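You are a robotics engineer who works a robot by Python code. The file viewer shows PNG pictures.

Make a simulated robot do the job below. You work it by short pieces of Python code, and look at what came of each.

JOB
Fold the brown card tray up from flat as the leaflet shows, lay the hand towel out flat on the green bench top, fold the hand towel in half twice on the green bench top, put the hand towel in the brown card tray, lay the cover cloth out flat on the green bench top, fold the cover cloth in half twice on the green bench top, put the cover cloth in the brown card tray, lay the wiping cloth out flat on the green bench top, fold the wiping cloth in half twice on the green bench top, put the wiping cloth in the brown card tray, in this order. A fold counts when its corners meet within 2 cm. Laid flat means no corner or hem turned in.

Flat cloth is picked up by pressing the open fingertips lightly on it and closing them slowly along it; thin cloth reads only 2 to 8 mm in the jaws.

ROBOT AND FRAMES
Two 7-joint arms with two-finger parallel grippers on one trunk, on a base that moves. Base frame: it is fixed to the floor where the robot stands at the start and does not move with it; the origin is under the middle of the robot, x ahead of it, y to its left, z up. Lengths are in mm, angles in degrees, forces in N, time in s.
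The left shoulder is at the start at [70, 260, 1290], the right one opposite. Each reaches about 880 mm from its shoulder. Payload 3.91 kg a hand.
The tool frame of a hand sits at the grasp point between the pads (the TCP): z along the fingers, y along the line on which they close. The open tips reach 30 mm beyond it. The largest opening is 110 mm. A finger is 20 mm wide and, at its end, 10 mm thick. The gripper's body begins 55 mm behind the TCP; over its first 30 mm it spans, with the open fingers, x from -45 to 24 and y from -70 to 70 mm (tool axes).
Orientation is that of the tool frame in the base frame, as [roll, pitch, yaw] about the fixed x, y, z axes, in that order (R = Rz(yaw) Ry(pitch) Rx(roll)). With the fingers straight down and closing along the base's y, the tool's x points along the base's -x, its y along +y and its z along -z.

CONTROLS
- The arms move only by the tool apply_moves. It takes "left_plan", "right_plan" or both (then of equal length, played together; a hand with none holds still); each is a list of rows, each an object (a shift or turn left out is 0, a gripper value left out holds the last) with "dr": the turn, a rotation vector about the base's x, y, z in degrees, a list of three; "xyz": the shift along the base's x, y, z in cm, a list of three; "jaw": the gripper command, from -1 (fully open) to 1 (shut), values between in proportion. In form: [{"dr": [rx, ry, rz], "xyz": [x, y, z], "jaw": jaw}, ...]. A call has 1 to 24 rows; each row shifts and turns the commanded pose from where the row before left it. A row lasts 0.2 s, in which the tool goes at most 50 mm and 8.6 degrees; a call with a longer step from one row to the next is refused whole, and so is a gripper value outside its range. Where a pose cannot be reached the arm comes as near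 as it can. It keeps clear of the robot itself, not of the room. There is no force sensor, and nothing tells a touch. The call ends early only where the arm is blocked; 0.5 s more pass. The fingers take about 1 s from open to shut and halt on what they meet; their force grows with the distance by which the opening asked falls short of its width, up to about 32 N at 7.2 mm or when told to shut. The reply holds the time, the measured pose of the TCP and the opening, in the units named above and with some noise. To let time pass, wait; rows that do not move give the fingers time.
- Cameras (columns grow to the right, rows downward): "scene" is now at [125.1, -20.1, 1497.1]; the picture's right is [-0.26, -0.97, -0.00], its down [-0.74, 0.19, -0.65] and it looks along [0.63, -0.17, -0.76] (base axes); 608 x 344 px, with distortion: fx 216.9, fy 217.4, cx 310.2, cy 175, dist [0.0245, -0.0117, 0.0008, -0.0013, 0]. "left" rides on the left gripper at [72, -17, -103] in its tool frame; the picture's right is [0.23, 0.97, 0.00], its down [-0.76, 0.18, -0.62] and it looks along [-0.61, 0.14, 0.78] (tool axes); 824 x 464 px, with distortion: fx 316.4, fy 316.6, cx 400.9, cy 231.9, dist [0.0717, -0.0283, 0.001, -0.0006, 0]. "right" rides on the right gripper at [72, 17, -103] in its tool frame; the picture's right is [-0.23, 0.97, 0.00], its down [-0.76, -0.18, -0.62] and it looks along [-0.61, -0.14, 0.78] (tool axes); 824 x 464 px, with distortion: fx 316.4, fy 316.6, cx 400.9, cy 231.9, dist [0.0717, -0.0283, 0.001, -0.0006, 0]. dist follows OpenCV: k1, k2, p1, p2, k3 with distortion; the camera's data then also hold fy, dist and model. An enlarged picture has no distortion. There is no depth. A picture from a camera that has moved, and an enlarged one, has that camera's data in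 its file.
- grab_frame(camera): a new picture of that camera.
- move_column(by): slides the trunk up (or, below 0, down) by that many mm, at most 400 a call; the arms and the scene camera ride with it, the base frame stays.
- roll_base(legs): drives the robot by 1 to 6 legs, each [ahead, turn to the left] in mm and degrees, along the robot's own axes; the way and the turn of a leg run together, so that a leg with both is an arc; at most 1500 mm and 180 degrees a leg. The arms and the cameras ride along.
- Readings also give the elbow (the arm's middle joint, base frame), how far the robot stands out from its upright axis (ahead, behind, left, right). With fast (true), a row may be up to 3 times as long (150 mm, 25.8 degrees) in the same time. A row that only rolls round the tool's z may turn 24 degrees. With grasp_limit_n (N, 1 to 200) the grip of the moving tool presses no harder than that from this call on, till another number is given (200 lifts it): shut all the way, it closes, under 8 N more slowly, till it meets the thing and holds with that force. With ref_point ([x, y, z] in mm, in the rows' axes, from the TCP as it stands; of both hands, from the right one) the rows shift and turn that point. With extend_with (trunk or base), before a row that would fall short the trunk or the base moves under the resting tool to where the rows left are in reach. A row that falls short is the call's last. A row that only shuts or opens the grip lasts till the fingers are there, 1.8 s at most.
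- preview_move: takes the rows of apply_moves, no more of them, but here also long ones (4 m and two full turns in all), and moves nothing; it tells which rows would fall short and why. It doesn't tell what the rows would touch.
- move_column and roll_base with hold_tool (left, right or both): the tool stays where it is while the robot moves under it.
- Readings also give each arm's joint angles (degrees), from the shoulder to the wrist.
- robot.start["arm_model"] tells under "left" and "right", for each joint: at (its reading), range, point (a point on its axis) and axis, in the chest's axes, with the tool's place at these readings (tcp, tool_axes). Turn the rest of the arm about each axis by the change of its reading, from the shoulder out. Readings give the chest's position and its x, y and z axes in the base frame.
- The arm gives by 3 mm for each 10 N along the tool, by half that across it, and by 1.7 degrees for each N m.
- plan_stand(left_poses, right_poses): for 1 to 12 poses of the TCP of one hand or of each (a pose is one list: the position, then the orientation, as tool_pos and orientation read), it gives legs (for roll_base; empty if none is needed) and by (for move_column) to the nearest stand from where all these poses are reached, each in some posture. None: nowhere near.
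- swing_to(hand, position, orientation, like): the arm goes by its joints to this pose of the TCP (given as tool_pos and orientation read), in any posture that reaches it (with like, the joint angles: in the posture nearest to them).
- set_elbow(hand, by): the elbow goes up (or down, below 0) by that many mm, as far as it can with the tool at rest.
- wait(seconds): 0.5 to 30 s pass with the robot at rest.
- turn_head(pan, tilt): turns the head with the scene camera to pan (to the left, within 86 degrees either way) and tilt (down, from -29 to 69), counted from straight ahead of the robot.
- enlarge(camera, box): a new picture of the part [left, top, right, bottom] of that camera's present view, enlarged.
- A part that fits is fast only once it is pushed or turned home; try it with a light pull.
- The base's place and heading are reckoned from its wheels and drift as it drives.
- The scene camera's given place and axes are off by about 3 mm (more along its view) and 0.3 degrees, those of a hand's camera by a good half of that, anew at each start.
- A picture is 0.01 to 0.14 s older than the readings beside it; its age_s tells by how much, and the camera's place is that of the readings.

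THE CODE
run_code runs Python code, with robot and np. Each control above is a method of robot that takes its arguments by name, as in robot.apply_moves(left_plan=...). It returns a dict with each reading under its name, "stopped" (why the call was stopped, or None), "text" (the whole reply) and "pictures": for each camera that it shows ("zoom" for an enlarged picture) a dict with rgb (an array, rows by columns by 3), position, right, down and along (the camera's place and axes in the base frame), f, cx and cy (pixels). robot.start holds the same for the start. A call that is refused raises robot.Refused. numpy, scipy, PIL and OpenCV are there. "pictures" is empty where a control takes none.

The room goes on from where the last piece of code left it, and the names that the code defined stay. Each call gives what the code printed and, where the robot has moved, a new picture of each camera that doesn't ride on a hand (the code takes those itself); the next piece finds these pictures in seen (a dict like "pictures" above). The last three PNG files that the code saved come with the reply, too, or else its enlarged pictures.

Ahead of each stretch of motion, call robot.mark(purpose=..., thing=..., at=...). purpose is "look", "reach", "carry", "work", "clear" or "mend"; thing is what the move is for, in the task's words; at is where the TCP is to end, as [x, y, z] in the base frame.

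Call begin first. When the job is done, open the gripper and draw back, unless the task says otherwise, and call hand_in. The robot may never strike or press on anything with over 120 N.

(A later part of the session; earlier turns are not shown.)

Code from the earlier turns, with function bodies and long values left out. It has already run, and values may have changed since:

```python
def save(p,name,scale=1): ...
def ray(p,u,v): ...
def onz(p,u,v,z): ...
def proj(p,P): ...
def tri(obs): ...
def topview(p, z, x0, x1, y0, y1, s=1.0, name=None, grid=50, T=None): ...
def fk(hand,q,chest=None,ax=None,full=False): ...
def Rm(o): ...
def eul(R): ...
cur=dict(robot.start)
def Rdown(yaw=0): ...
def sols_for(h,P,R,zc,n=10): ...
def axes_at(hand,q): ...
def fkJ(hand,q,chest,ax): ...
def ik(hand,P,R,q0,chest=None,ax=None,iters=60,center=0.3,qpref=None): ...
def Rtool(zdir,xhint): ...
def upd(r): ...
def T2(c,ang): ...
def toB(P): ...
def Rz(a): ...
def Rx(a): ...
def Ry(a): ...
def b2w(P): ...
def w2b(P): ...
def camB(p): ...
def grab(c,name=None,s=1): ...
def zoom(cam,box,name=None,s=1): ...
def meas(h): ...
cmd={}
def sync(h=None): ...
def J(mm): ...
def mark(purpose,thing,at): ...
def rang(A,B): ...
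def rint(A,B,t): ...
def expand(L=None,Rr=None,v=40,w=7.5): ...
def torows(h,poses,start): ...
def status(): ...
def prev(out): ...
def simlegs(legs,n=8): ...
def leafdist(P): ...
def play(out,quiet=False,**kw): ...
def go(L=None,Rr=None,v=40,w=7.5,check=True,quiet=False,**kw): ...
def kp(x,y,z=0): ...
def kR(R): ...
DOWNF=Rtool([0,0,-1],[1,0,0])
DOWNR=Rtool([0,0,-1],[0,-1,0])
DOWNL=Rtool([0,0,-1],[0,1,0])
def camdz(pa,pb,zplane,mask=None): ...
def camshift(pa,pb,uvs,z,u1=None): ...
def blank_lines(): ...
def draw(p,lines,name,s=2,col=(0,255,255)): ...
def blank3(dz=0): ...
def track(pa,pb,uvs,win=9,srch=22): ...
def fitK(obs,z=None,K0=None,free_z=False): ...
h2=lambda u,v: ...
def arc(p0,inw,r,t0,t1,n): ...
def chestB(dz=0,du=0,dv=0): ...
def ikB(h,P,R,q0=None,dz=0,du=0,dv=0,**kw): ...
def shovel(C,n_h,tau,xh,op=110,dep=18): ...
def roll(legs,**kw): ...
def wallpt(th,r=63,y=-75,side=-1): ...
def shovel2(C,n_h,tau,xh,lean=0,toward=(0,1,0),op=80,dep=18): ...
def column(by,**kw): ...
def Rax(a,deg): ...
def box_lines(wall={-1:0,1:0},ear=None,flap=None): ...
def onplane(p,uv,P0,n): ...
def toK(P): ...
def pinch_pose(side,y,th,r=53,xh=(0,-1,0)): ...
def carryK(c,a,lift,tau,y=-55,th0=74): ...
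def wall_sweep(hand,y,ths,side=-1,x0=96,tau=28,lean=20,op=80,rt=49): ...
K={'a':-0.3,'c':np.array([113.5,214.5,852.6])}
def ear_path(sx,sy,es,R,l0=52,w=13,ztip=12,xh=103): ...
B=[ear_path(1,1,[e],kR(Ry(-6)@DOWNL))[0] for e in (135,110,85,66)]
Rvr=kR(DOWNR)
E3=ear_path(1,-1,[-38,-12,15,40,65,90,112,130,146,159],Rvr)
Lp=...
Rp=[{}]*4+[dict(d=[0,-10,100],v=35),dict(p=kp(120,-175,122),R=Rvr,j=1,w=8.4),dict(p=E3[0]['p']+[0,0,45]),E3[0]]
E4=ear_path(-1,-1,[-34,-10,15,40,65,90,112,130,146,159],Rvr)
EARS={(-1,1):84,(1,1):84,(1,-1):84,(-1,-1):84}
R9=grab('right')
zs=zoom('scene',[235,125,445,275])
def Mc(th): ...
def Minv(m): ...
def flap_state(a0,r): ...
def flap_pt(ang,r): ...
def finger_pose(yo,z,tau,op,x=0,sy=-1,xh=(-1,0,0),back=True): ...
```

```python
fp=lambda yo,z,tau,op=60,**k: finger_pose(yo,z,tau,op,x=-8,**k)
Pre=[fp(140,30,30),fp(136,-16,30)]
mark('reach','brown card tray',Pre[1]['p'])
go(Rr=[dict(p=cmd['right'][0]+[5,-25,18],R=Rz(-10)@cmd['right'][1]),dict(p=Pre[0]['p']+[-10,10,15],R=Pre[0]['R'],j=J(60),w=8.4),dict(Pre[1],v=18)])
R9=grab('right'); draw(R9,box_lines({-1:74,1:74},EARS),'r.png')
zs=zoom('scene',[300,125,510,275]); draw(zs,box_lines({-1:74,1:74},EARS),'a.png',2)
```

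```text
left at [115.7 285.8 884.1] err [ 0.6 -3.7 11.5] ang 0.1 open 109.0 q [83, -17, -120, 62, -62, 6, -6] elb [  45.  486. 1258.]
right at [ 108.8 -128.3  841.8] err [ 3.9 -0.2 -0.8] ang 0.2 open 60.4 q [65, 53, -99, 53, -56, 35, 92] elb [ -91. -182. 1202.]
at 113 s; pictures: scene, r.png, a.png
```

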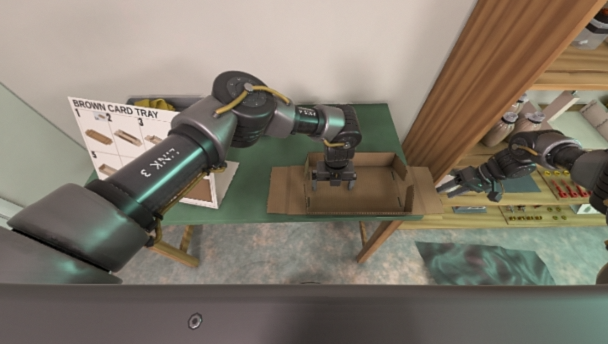

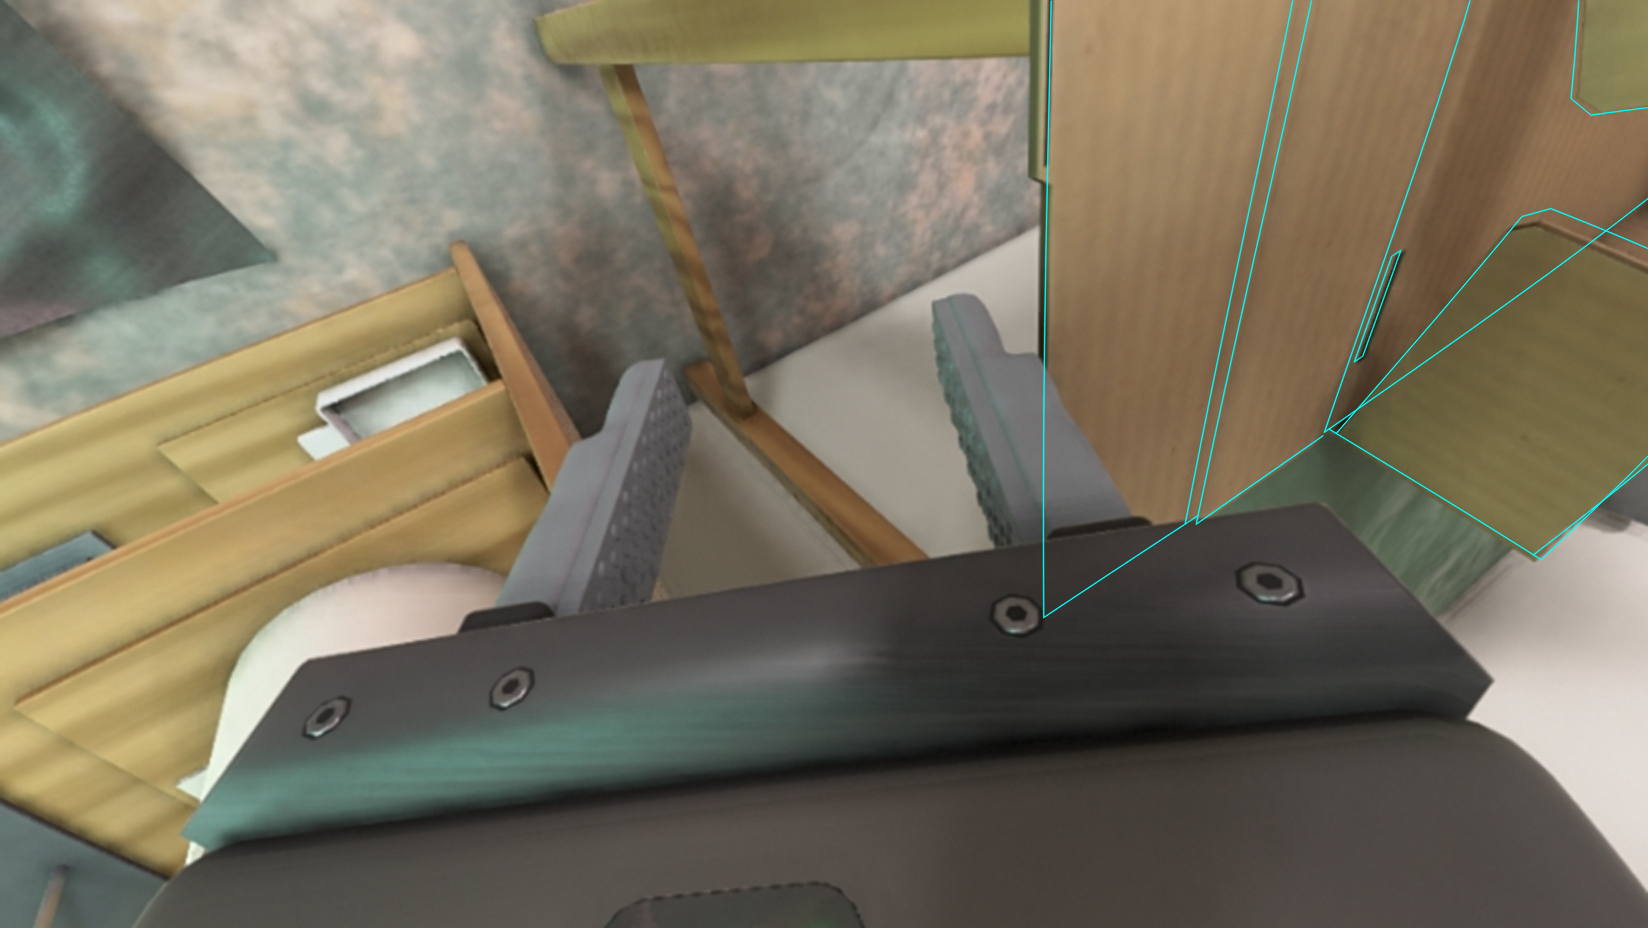

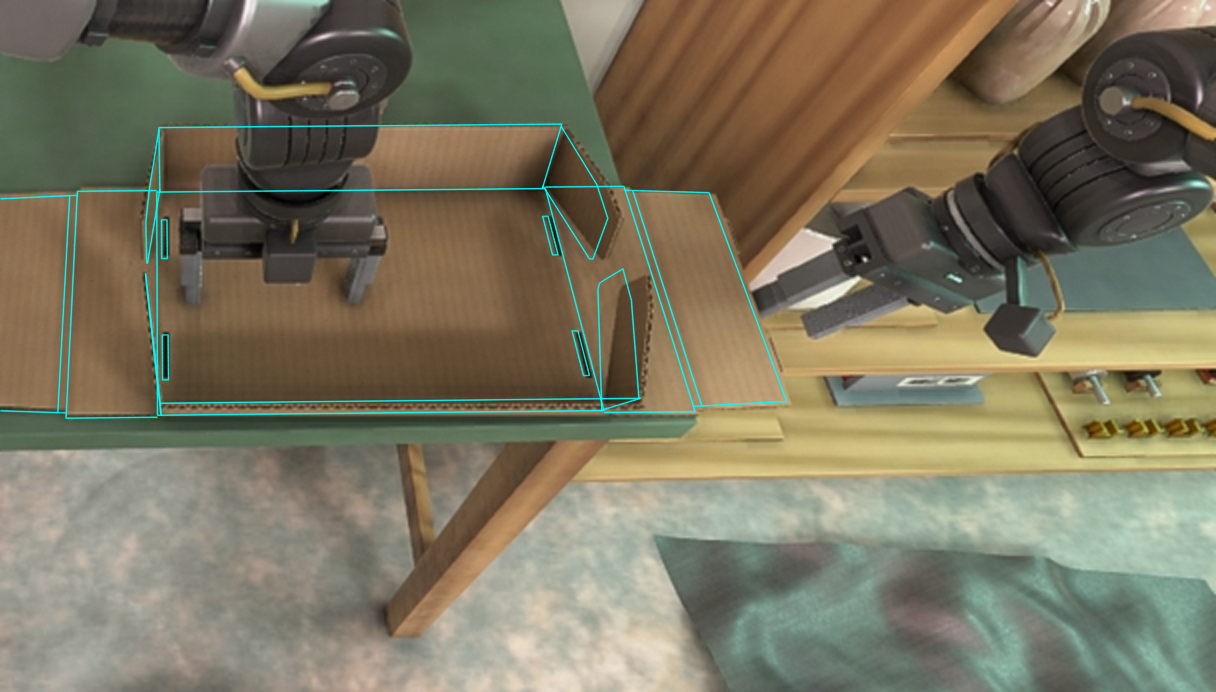

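```python
Pm,Rm_=meas('right')
for uv in[(934,300),(975,295),(1003,352),(1037,355),(1120,515)]:
    X=onplane(R9,h2(*uv),Pm+Rm_[:,0]*10,Rm_[:,0]); print(Rm_.T@(X-Pm))
path=[(124,-13,30),(123,-1,30),(121,14,30),(112.5,40,30),(98,62,30),(83,76,30),(66,89,30),(52,95,30),(38,97,30)]
W=[dict(fp(*a),v=15) for a in path]
mark('work','brown card tray',fp(-56,70,0)['p'])
go(Rr=W)
R9=grab('right'); draw(R9,box_lines({-1:74,1:74},EARS,{-1:(60,15,13)}),'r.png')
zs=zoom('scene',[300,125,510,275]); draw(zs,box_lines({-1:74,1:74},EARS,{-1:(60,15,13)}),'a.png',2)
```

```text
[10.  32.4 26.1]
[10.  40.6 24.2]
[10.  40.4 -0.3]
[10.  45.4 -3.5]
[ 10.   43.9 -43.9]
left at [115.7 285.8 884.1] err [ 0.6 -3.7 11.5] ang 0.1 open 109.0 q [82, -17, -121, 62, -61, 6, -7] elb [  43.  484. 1255.]
right at [106.4 -31.1 956.8] err [ 1.  -1.   1.2] ang 0.3 open 60.0 q [71, 62, -87, 88, -63, 19, 116] elb [-118. -214. 1253.]
at 116 s; pictures: scene, r.png, a.png
```

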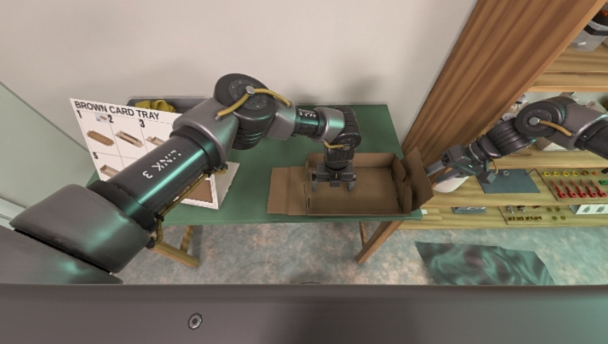

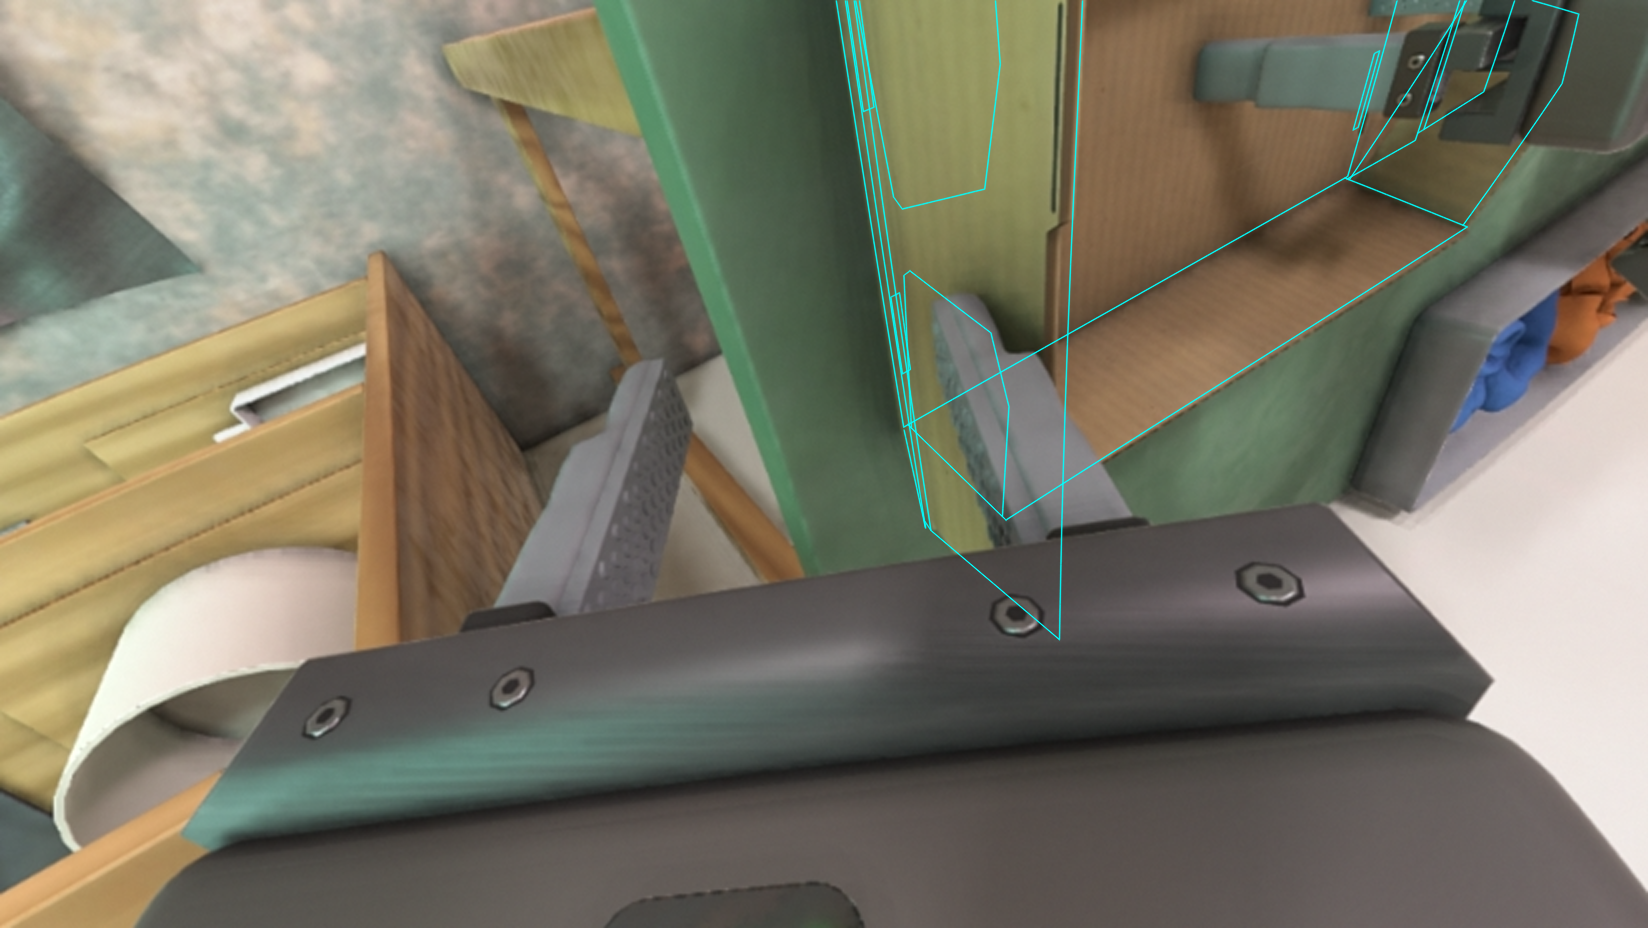

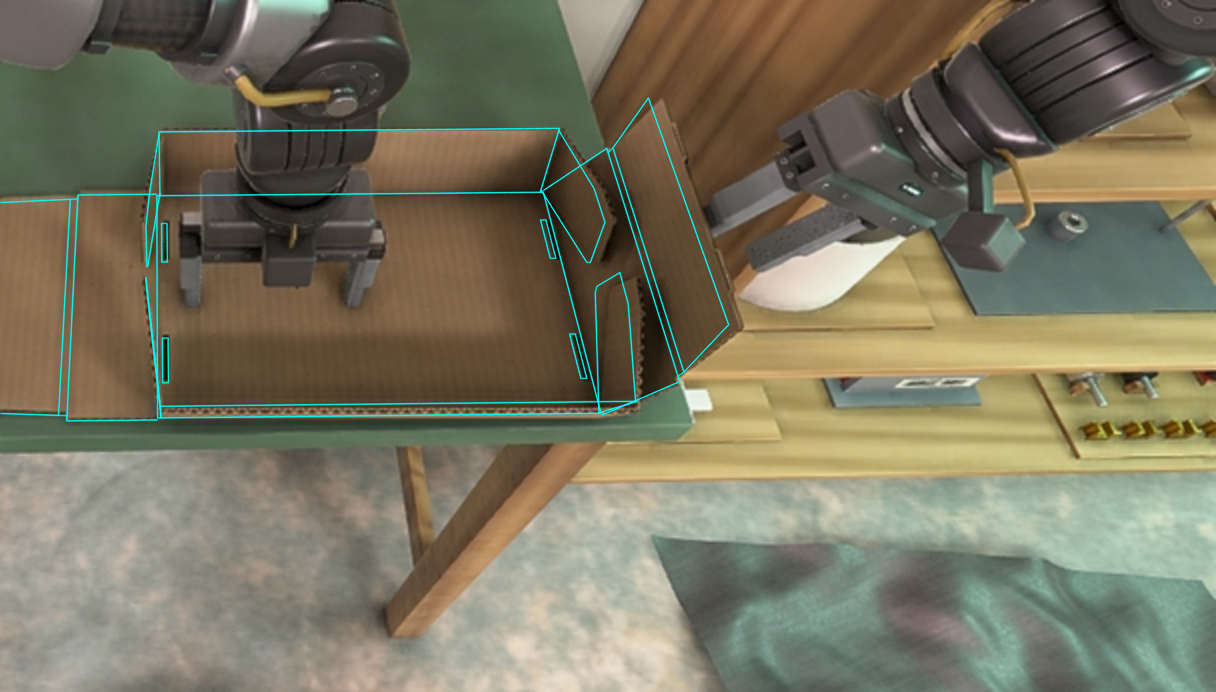

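```python
path=[(22,100,30),(7,100,28),(-10,100,25),(-25,97,21),(-40,91,15),(-50,82,8),(-55,71,2)]
go(Rr=[dict(fp(*a),v=15) for a in path])
FL={-1:(90,45,45)}
R9=grab('right'); draw(R9,box_lines({-1:80,1:80},{**EARS,(1,-1):90,(-1,-1):90},FL),'r.png')
zs=zoom('scene',[330,140,470,240],'b.png',2); draw(zs,box_lines({-1:80,1:80},{**EARS,(1,-1):90,(-1,-1):90},FL),'a.png',2)
```

```text
left at [115.7 285.8 884.1] err [ 0.6 -3.7 11.5] ang 0.2 open 109.0 q [82, -17, -121, 62, -61, 6, -7] elb [  43.  484. 1255.]
right at [106.9  73.  953.2] err [1.  1.5 1. ] ang 0.3 open 59.6 q [83, 42, -100, 103, -75, -8, 150] elb [ -15. -125. 1274.]
at 119 s; pictures: scene, r.png, b.png, a.png
```

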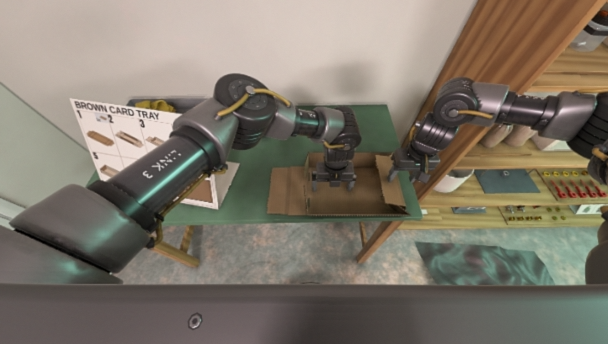

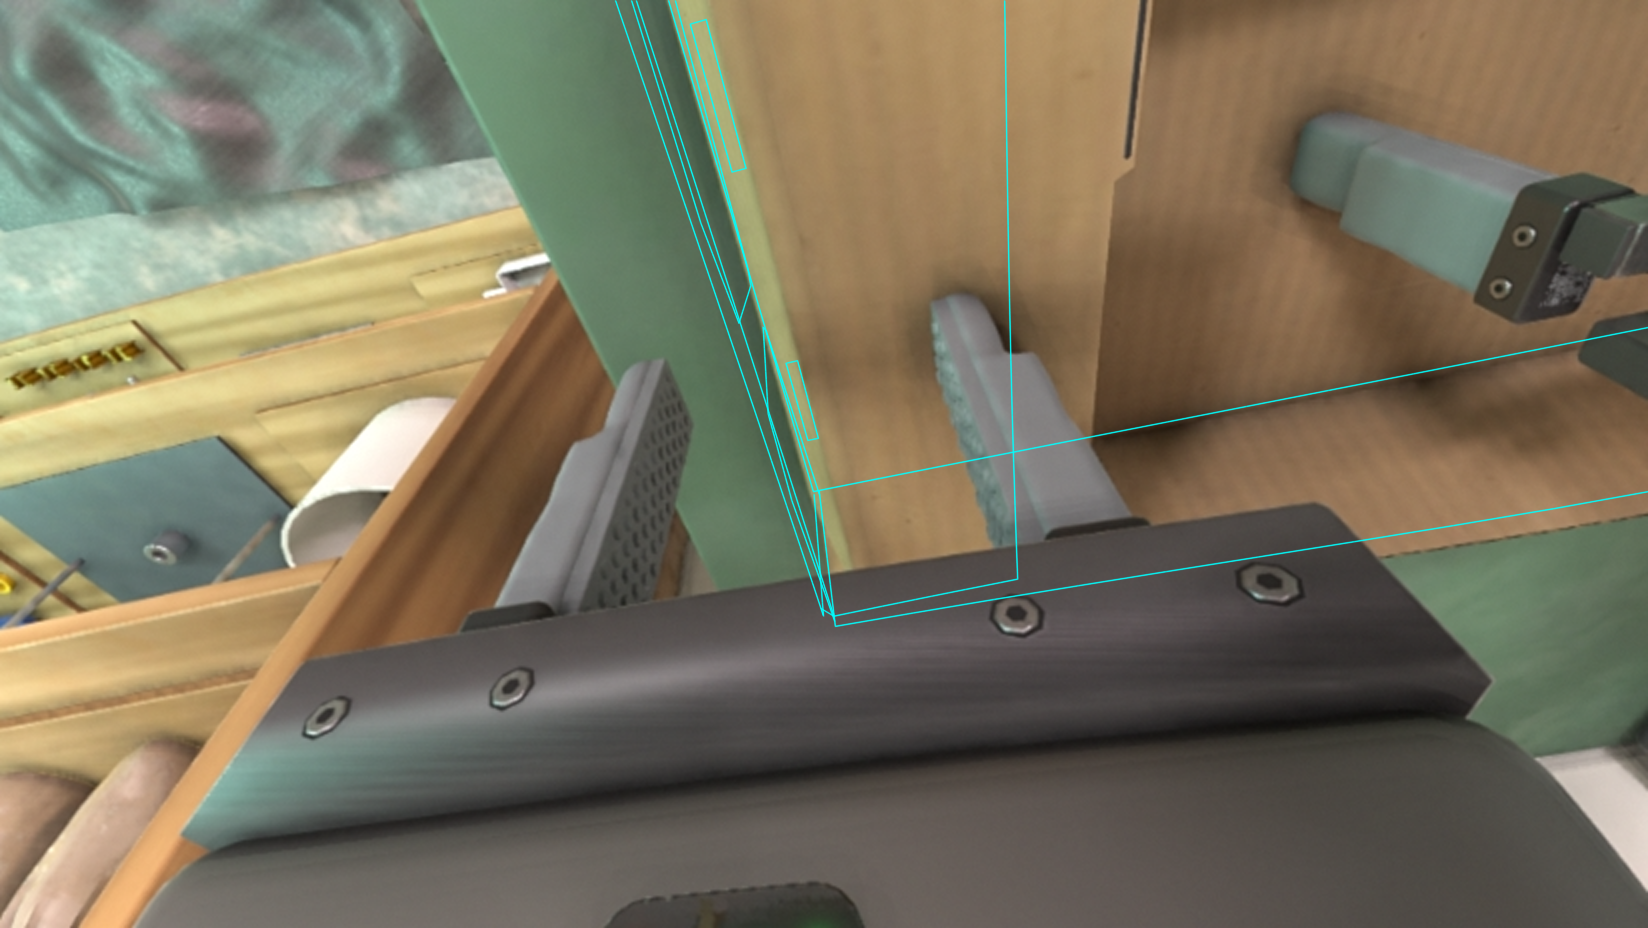

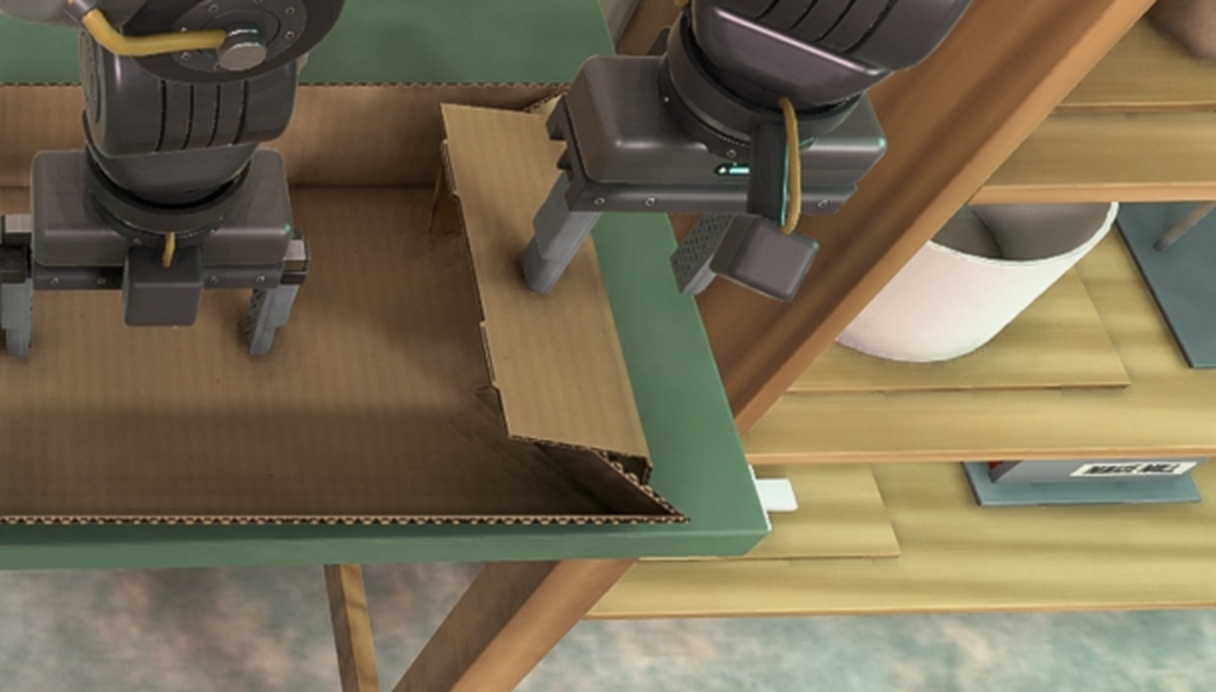

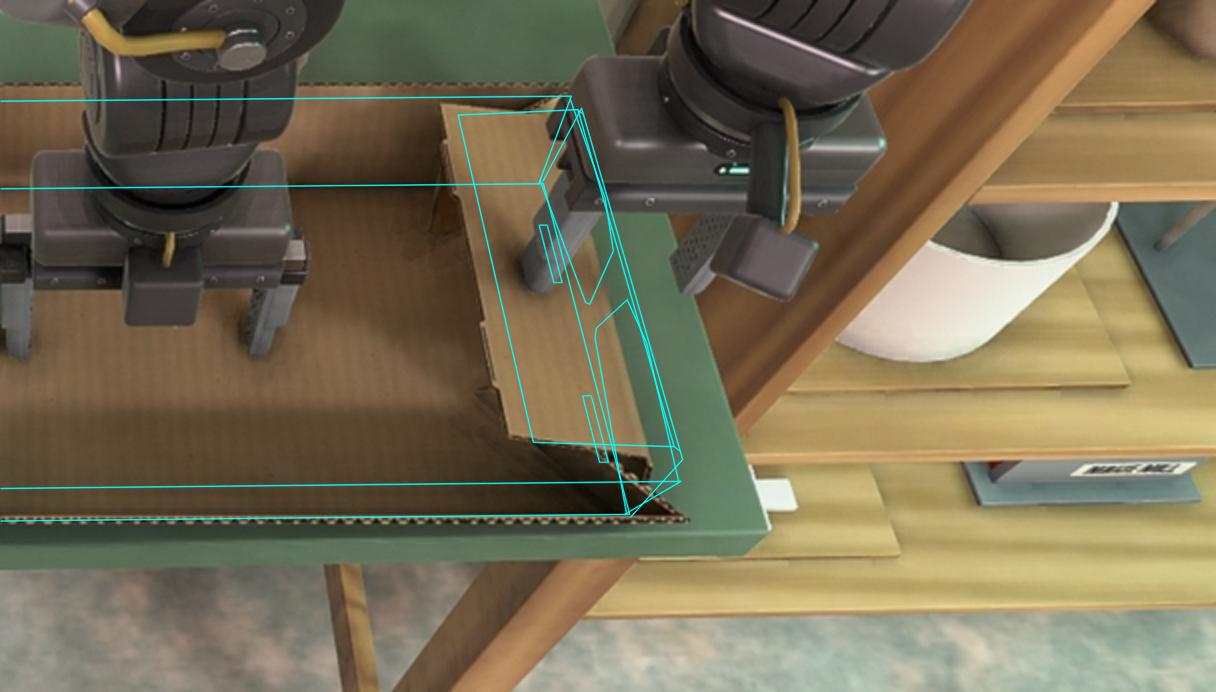

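```python
ex=Rz(K['a'])@[1,0,0]
def prof(p,uv,x,sy=-1):
    X=toK(onplane(p,uv,kp(x,0,0),Rz(K['a'])@[1,0,0])); return np.array([sy*X[1]-157,X[2]])
for nme,uv,x in[('I near corner',(508,435),-90.5),('I far corner',(441,104),90.5),('rim near',(645,458),-93.4),('O top near',(650,476),-97.5)]:
    print(nme,prof(zs,h2(*uv),x))
print('wall near end',toK(onplane(zs,h2(688,520),kp(0,-154.5,0),Rz(K['a'])@[0,1,0])))
print('tab root',tri([(R9,*h2(1115,182)),(zs,*h2(481,320))]),toK(tri([(R9,*h2(1115,182)),(zs,*h2(481,320))])[0]))
z2_=zoom('scene',[375,185,425,225],'b.png',2)
```

```text
I near corner [-78.2  75.3]
I far corner [-75.8  77. ]
rim near [-12.6  56.7]
O top near [-7.7 46.5]
wall near end [-123.8 -154.5   59. ]
tab root (array([ 80.4, 138.5, 932.6]), [1.5, 1.5]) [-33.9 -76.2  80. ]
at 119 s; pictures: b.png
```

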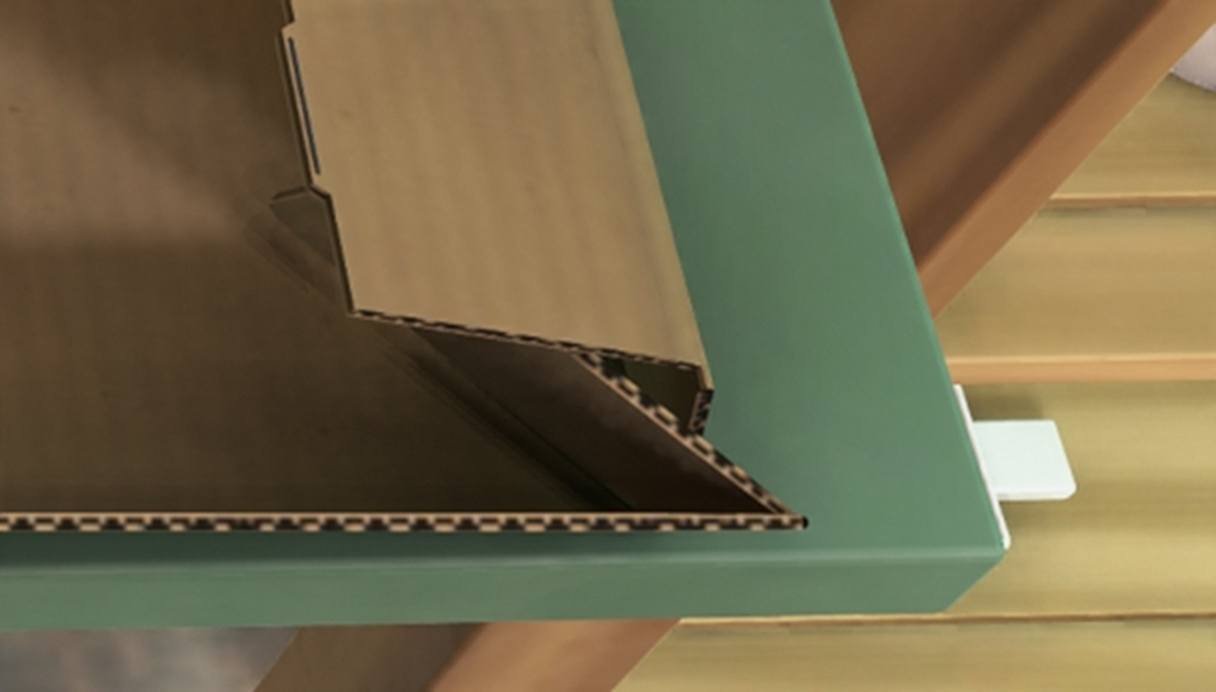

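```python
mark('mend','brown card tray',fp(55,102,20)['p'])
path=[(-42,80,4),(-28,93,8),(-8,100,12),(15,101,16),(38,99,19),(56,100,20)]
go(Rr=[dict(fp(*a),v=20) for a in path])
FL={-1:(52,10,10)}
R9=grab('right'); draw(R9,box_lines({-1:72,1:72},{**EARS,(1,-1):78,(-1,-1):78},FL),'r.png')
zs=zoom('scene',[330,135,470,235],'b.png',2); draw(zs,box_lines({-1:72,1:72},{**EARS,(1,-1):78,(-1,-1):78},FL),'a.png',2)
```

```text
left at [115.8 285.7 884.1] err [ 0.7 -3.8 11.5] ang 0.1 open 109.0 q [82, -17, -121, 62, -61, 6, -7] elb [  45.  484. 1256.]
right at [107.3 -46.4 966.9] err [ 2.  -0.  -0.2] ang 0.4 open 60.1 q [83, 61, -100, 92, -63, 13, 121] elb [-108. -213. 1286.]
at 122 s; pictures: scene, r.png, b.png, a.png
```

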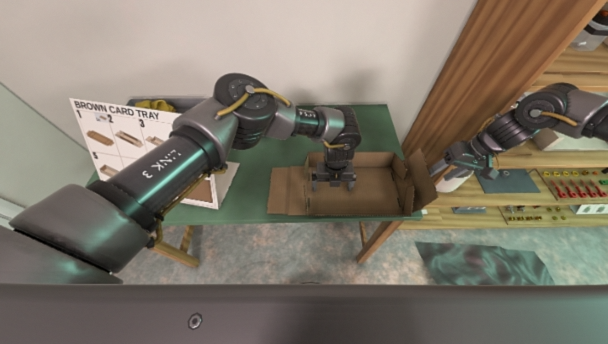

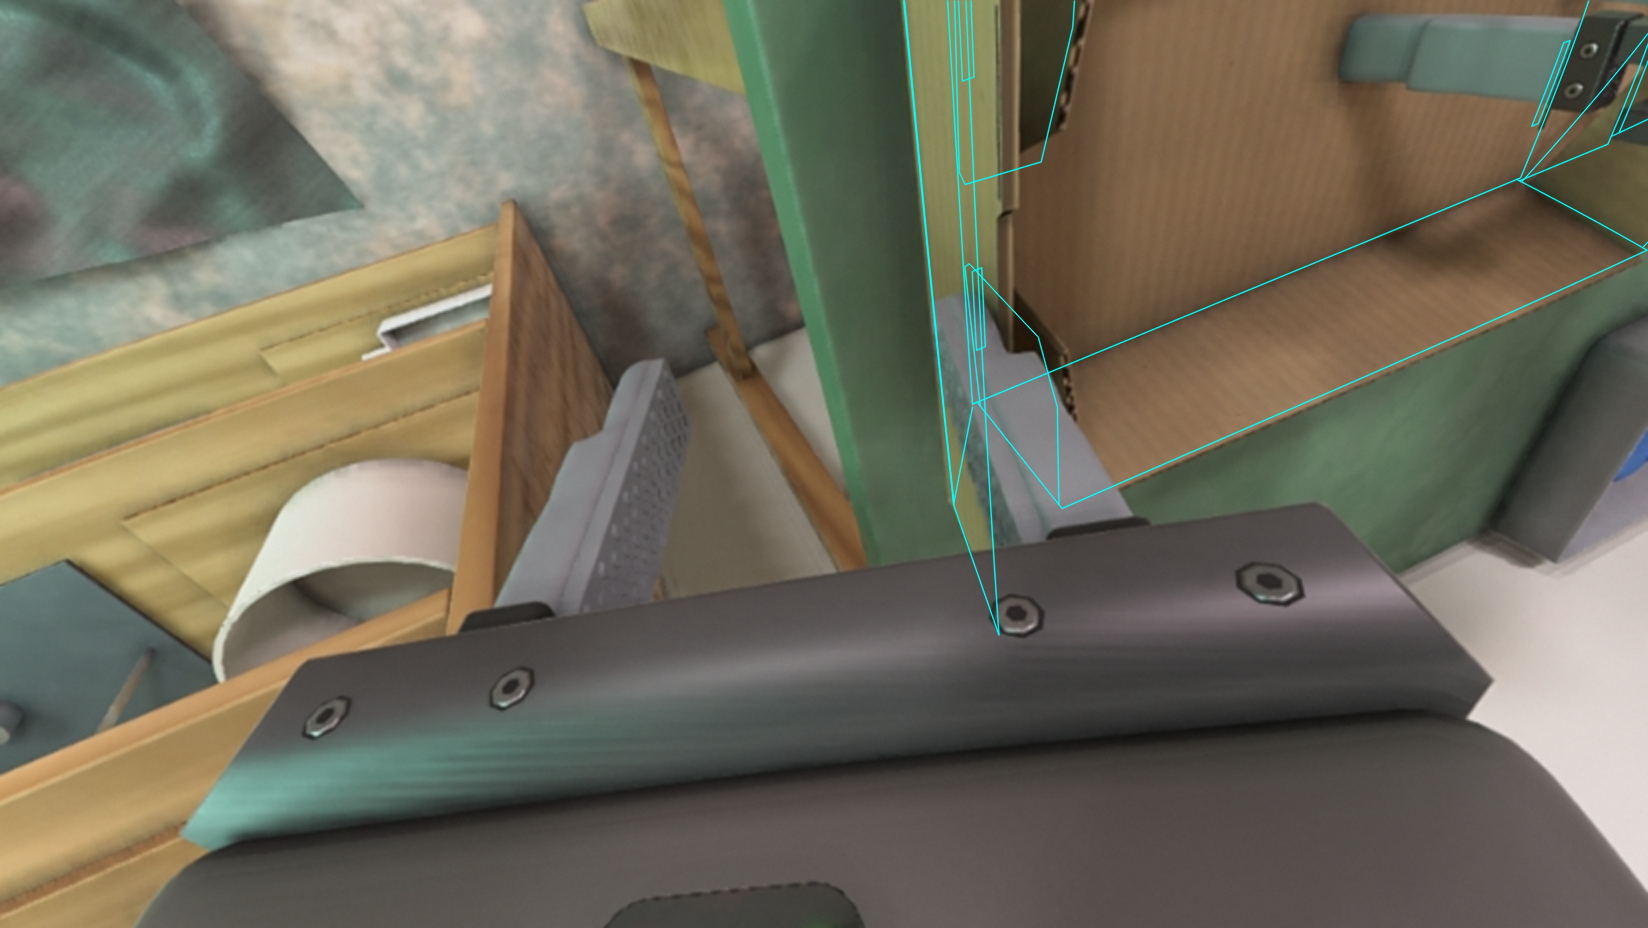

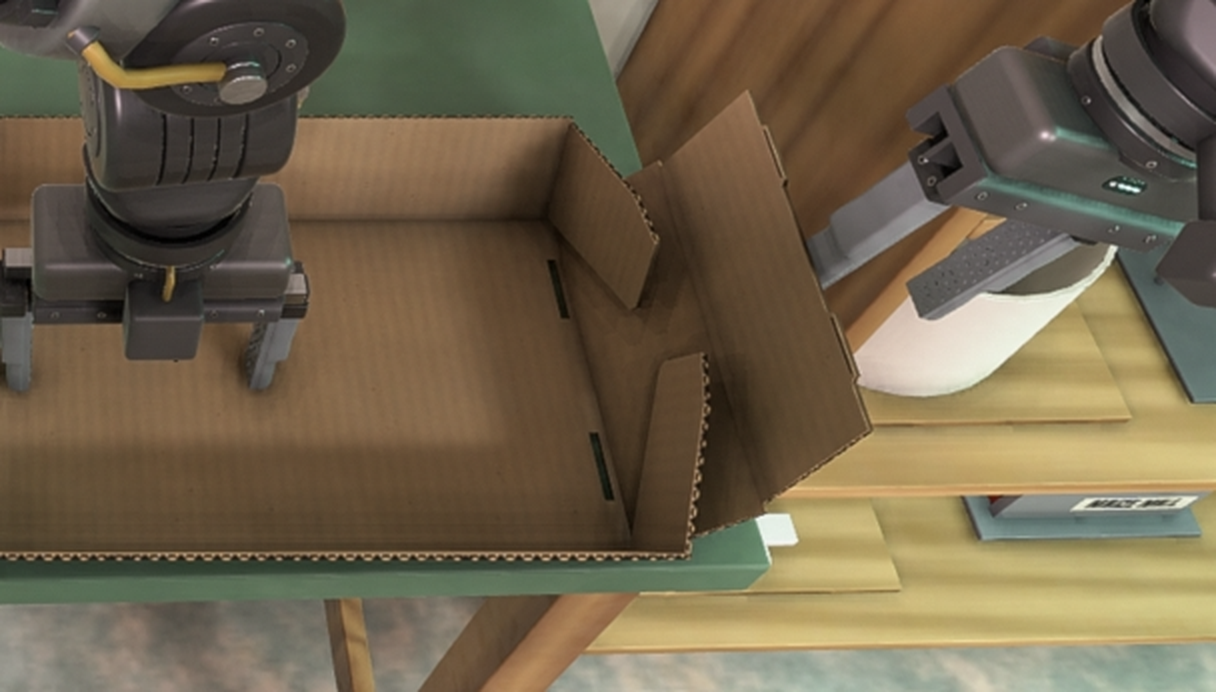

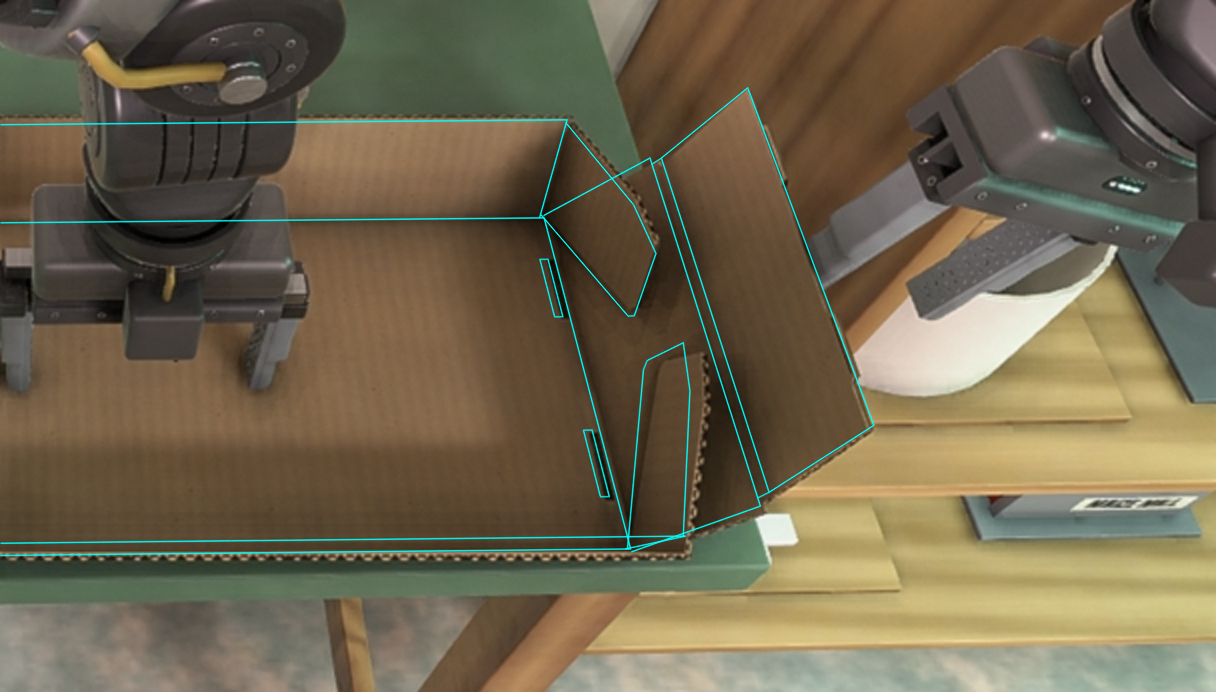

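```python
K['c']=K['c']+np.array([-0.5,-1.5,0])
def pushpt(ang,r,tau):
    P,I=flap_pt(ang,r); t=np.radians(I); P=P+1.5*np.array([np.sin(t),-np.cos(t)])
    return P
seq=[((60,14,13),20),((70,18,16),18),((78,23,21),15),((82,30,28),11),((84,39,37),6),((84,48,46),2)]
W=[]
for ang,tau in seq:
    P=pushpt(ang,46,tau); print(ang,P); W.append(dict(fp(P[0],P[1],tau),v=15))
mark('work','brown card tray',fp(-17,25,0,9)['p'])
go(Rr=W)
FL={-1:(84,48,46)}; E_={**EARS,(1,-1):88,(-1,-1):88}
R9=grab('right'); draw(R9,box_lines({-1:78,1:78},E_,FL),'r.png')
zs=zoom('scene',[350,145,450,225],'b.png',2); draw(zs,box_lines({-1:78,1:78},E_,FL),'a.png',2)
```

```text
(60, 14, 13) [ 37.6 107.1]
(70, 18, 16) [ 12.4 111.1]
(78, 23, 21) [-10.9 108.3]
(82, 30, 28) [-27.6  99.7]
(84, 39, 37) [-39.3  85.8]
(84, 48, 46) [-43.2  71.2]
left at [115.7 285.7 884.1] err [ 0.6 -3.8 11.5] ang 0.2 open 109.0 q [82, -17, -120, 62, -62, 6, -6] elb [  44.  482. 1254.]
right at [107.4  59.5 956.9] err [2.1 1.2 4.5] ang 0.8 open 60.6 q [85, 44, -103, 104, -72, -6, 149] elb [ -20. -136. 1286.]
at 124 s; pictures: scene, r.png, b.png, a.png
```

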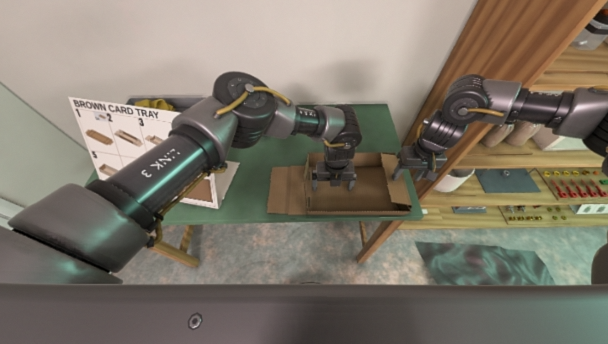

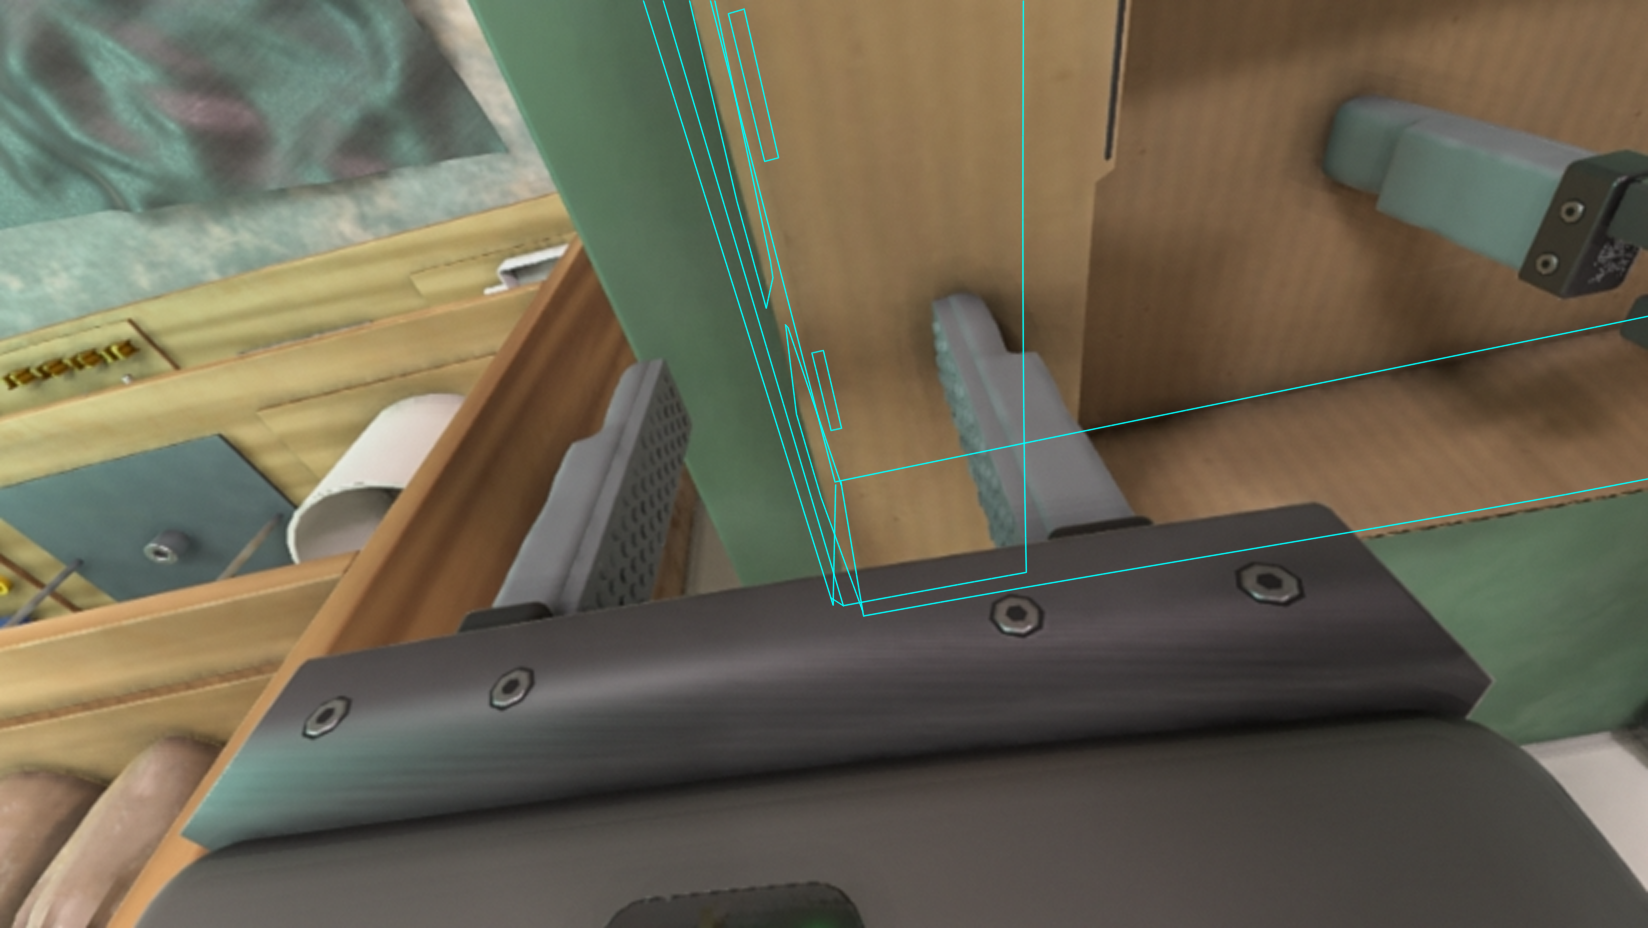

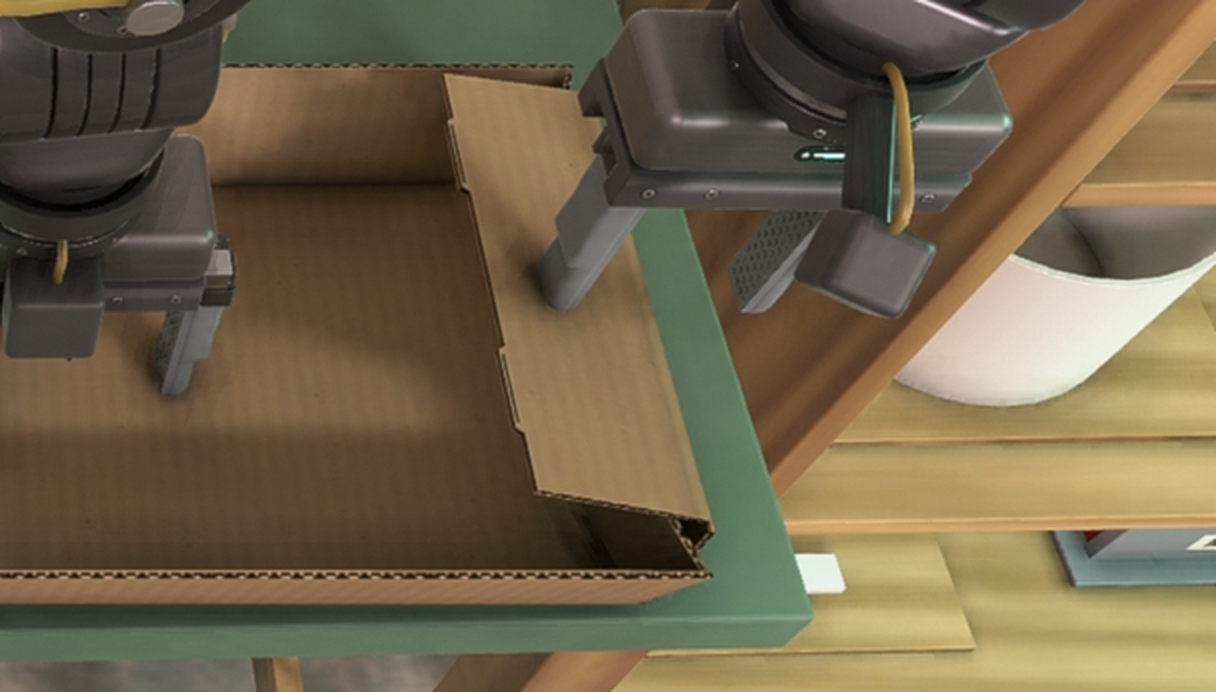

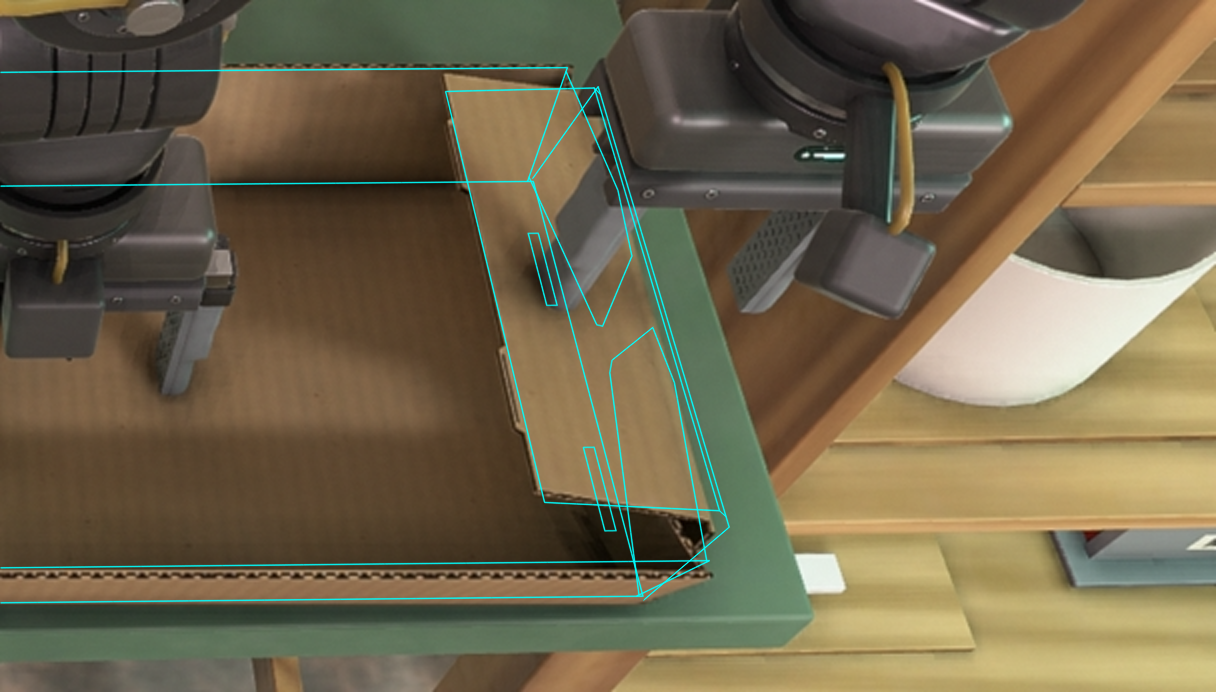

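```python
def padp(yo,z,op,x=-8,**k): return finger_pose(yo,z,0,op,x=x,back=False,**k)
W=[dict(padp(-34.5,66,53),n=2),dict(padp(-34.5,58,46),n=2),dict(padp(-33,50,41),n=2),dict(padp(-29.5,42,36),n=2)]
go(Rr=W)
FL={-1:(87,67,66)}; E_={**EARS,(1,-1):95,(-1,-1):95}
R9=grab('right'); draw(R9,box_lines({-1:85,1:85},E_,FL),'r.png')
zs=zoom('scene',[350,145,450,225],'b.png',2); draw(zs,box_lines({-1:85,1:85},E_,FL),'a.png',2)
```

```text
left at [115.7 285.7 884.1] err [ 0.6 -3.8 11.5] ang 0.2 open 109.0 q [83, -17, -120, 62, -62, 6, -6] elb [  43.  486. 1253.]
right at [106.4  68.  928.3] err [1.  0.4 3.7] ang 0.5 open 36.1 q [84, 40, -106, 102, -70, -9, 150] elb [  -9. -121. 1273.]
at 126 s; pictures: scene, r.png, b.png, a.png
```

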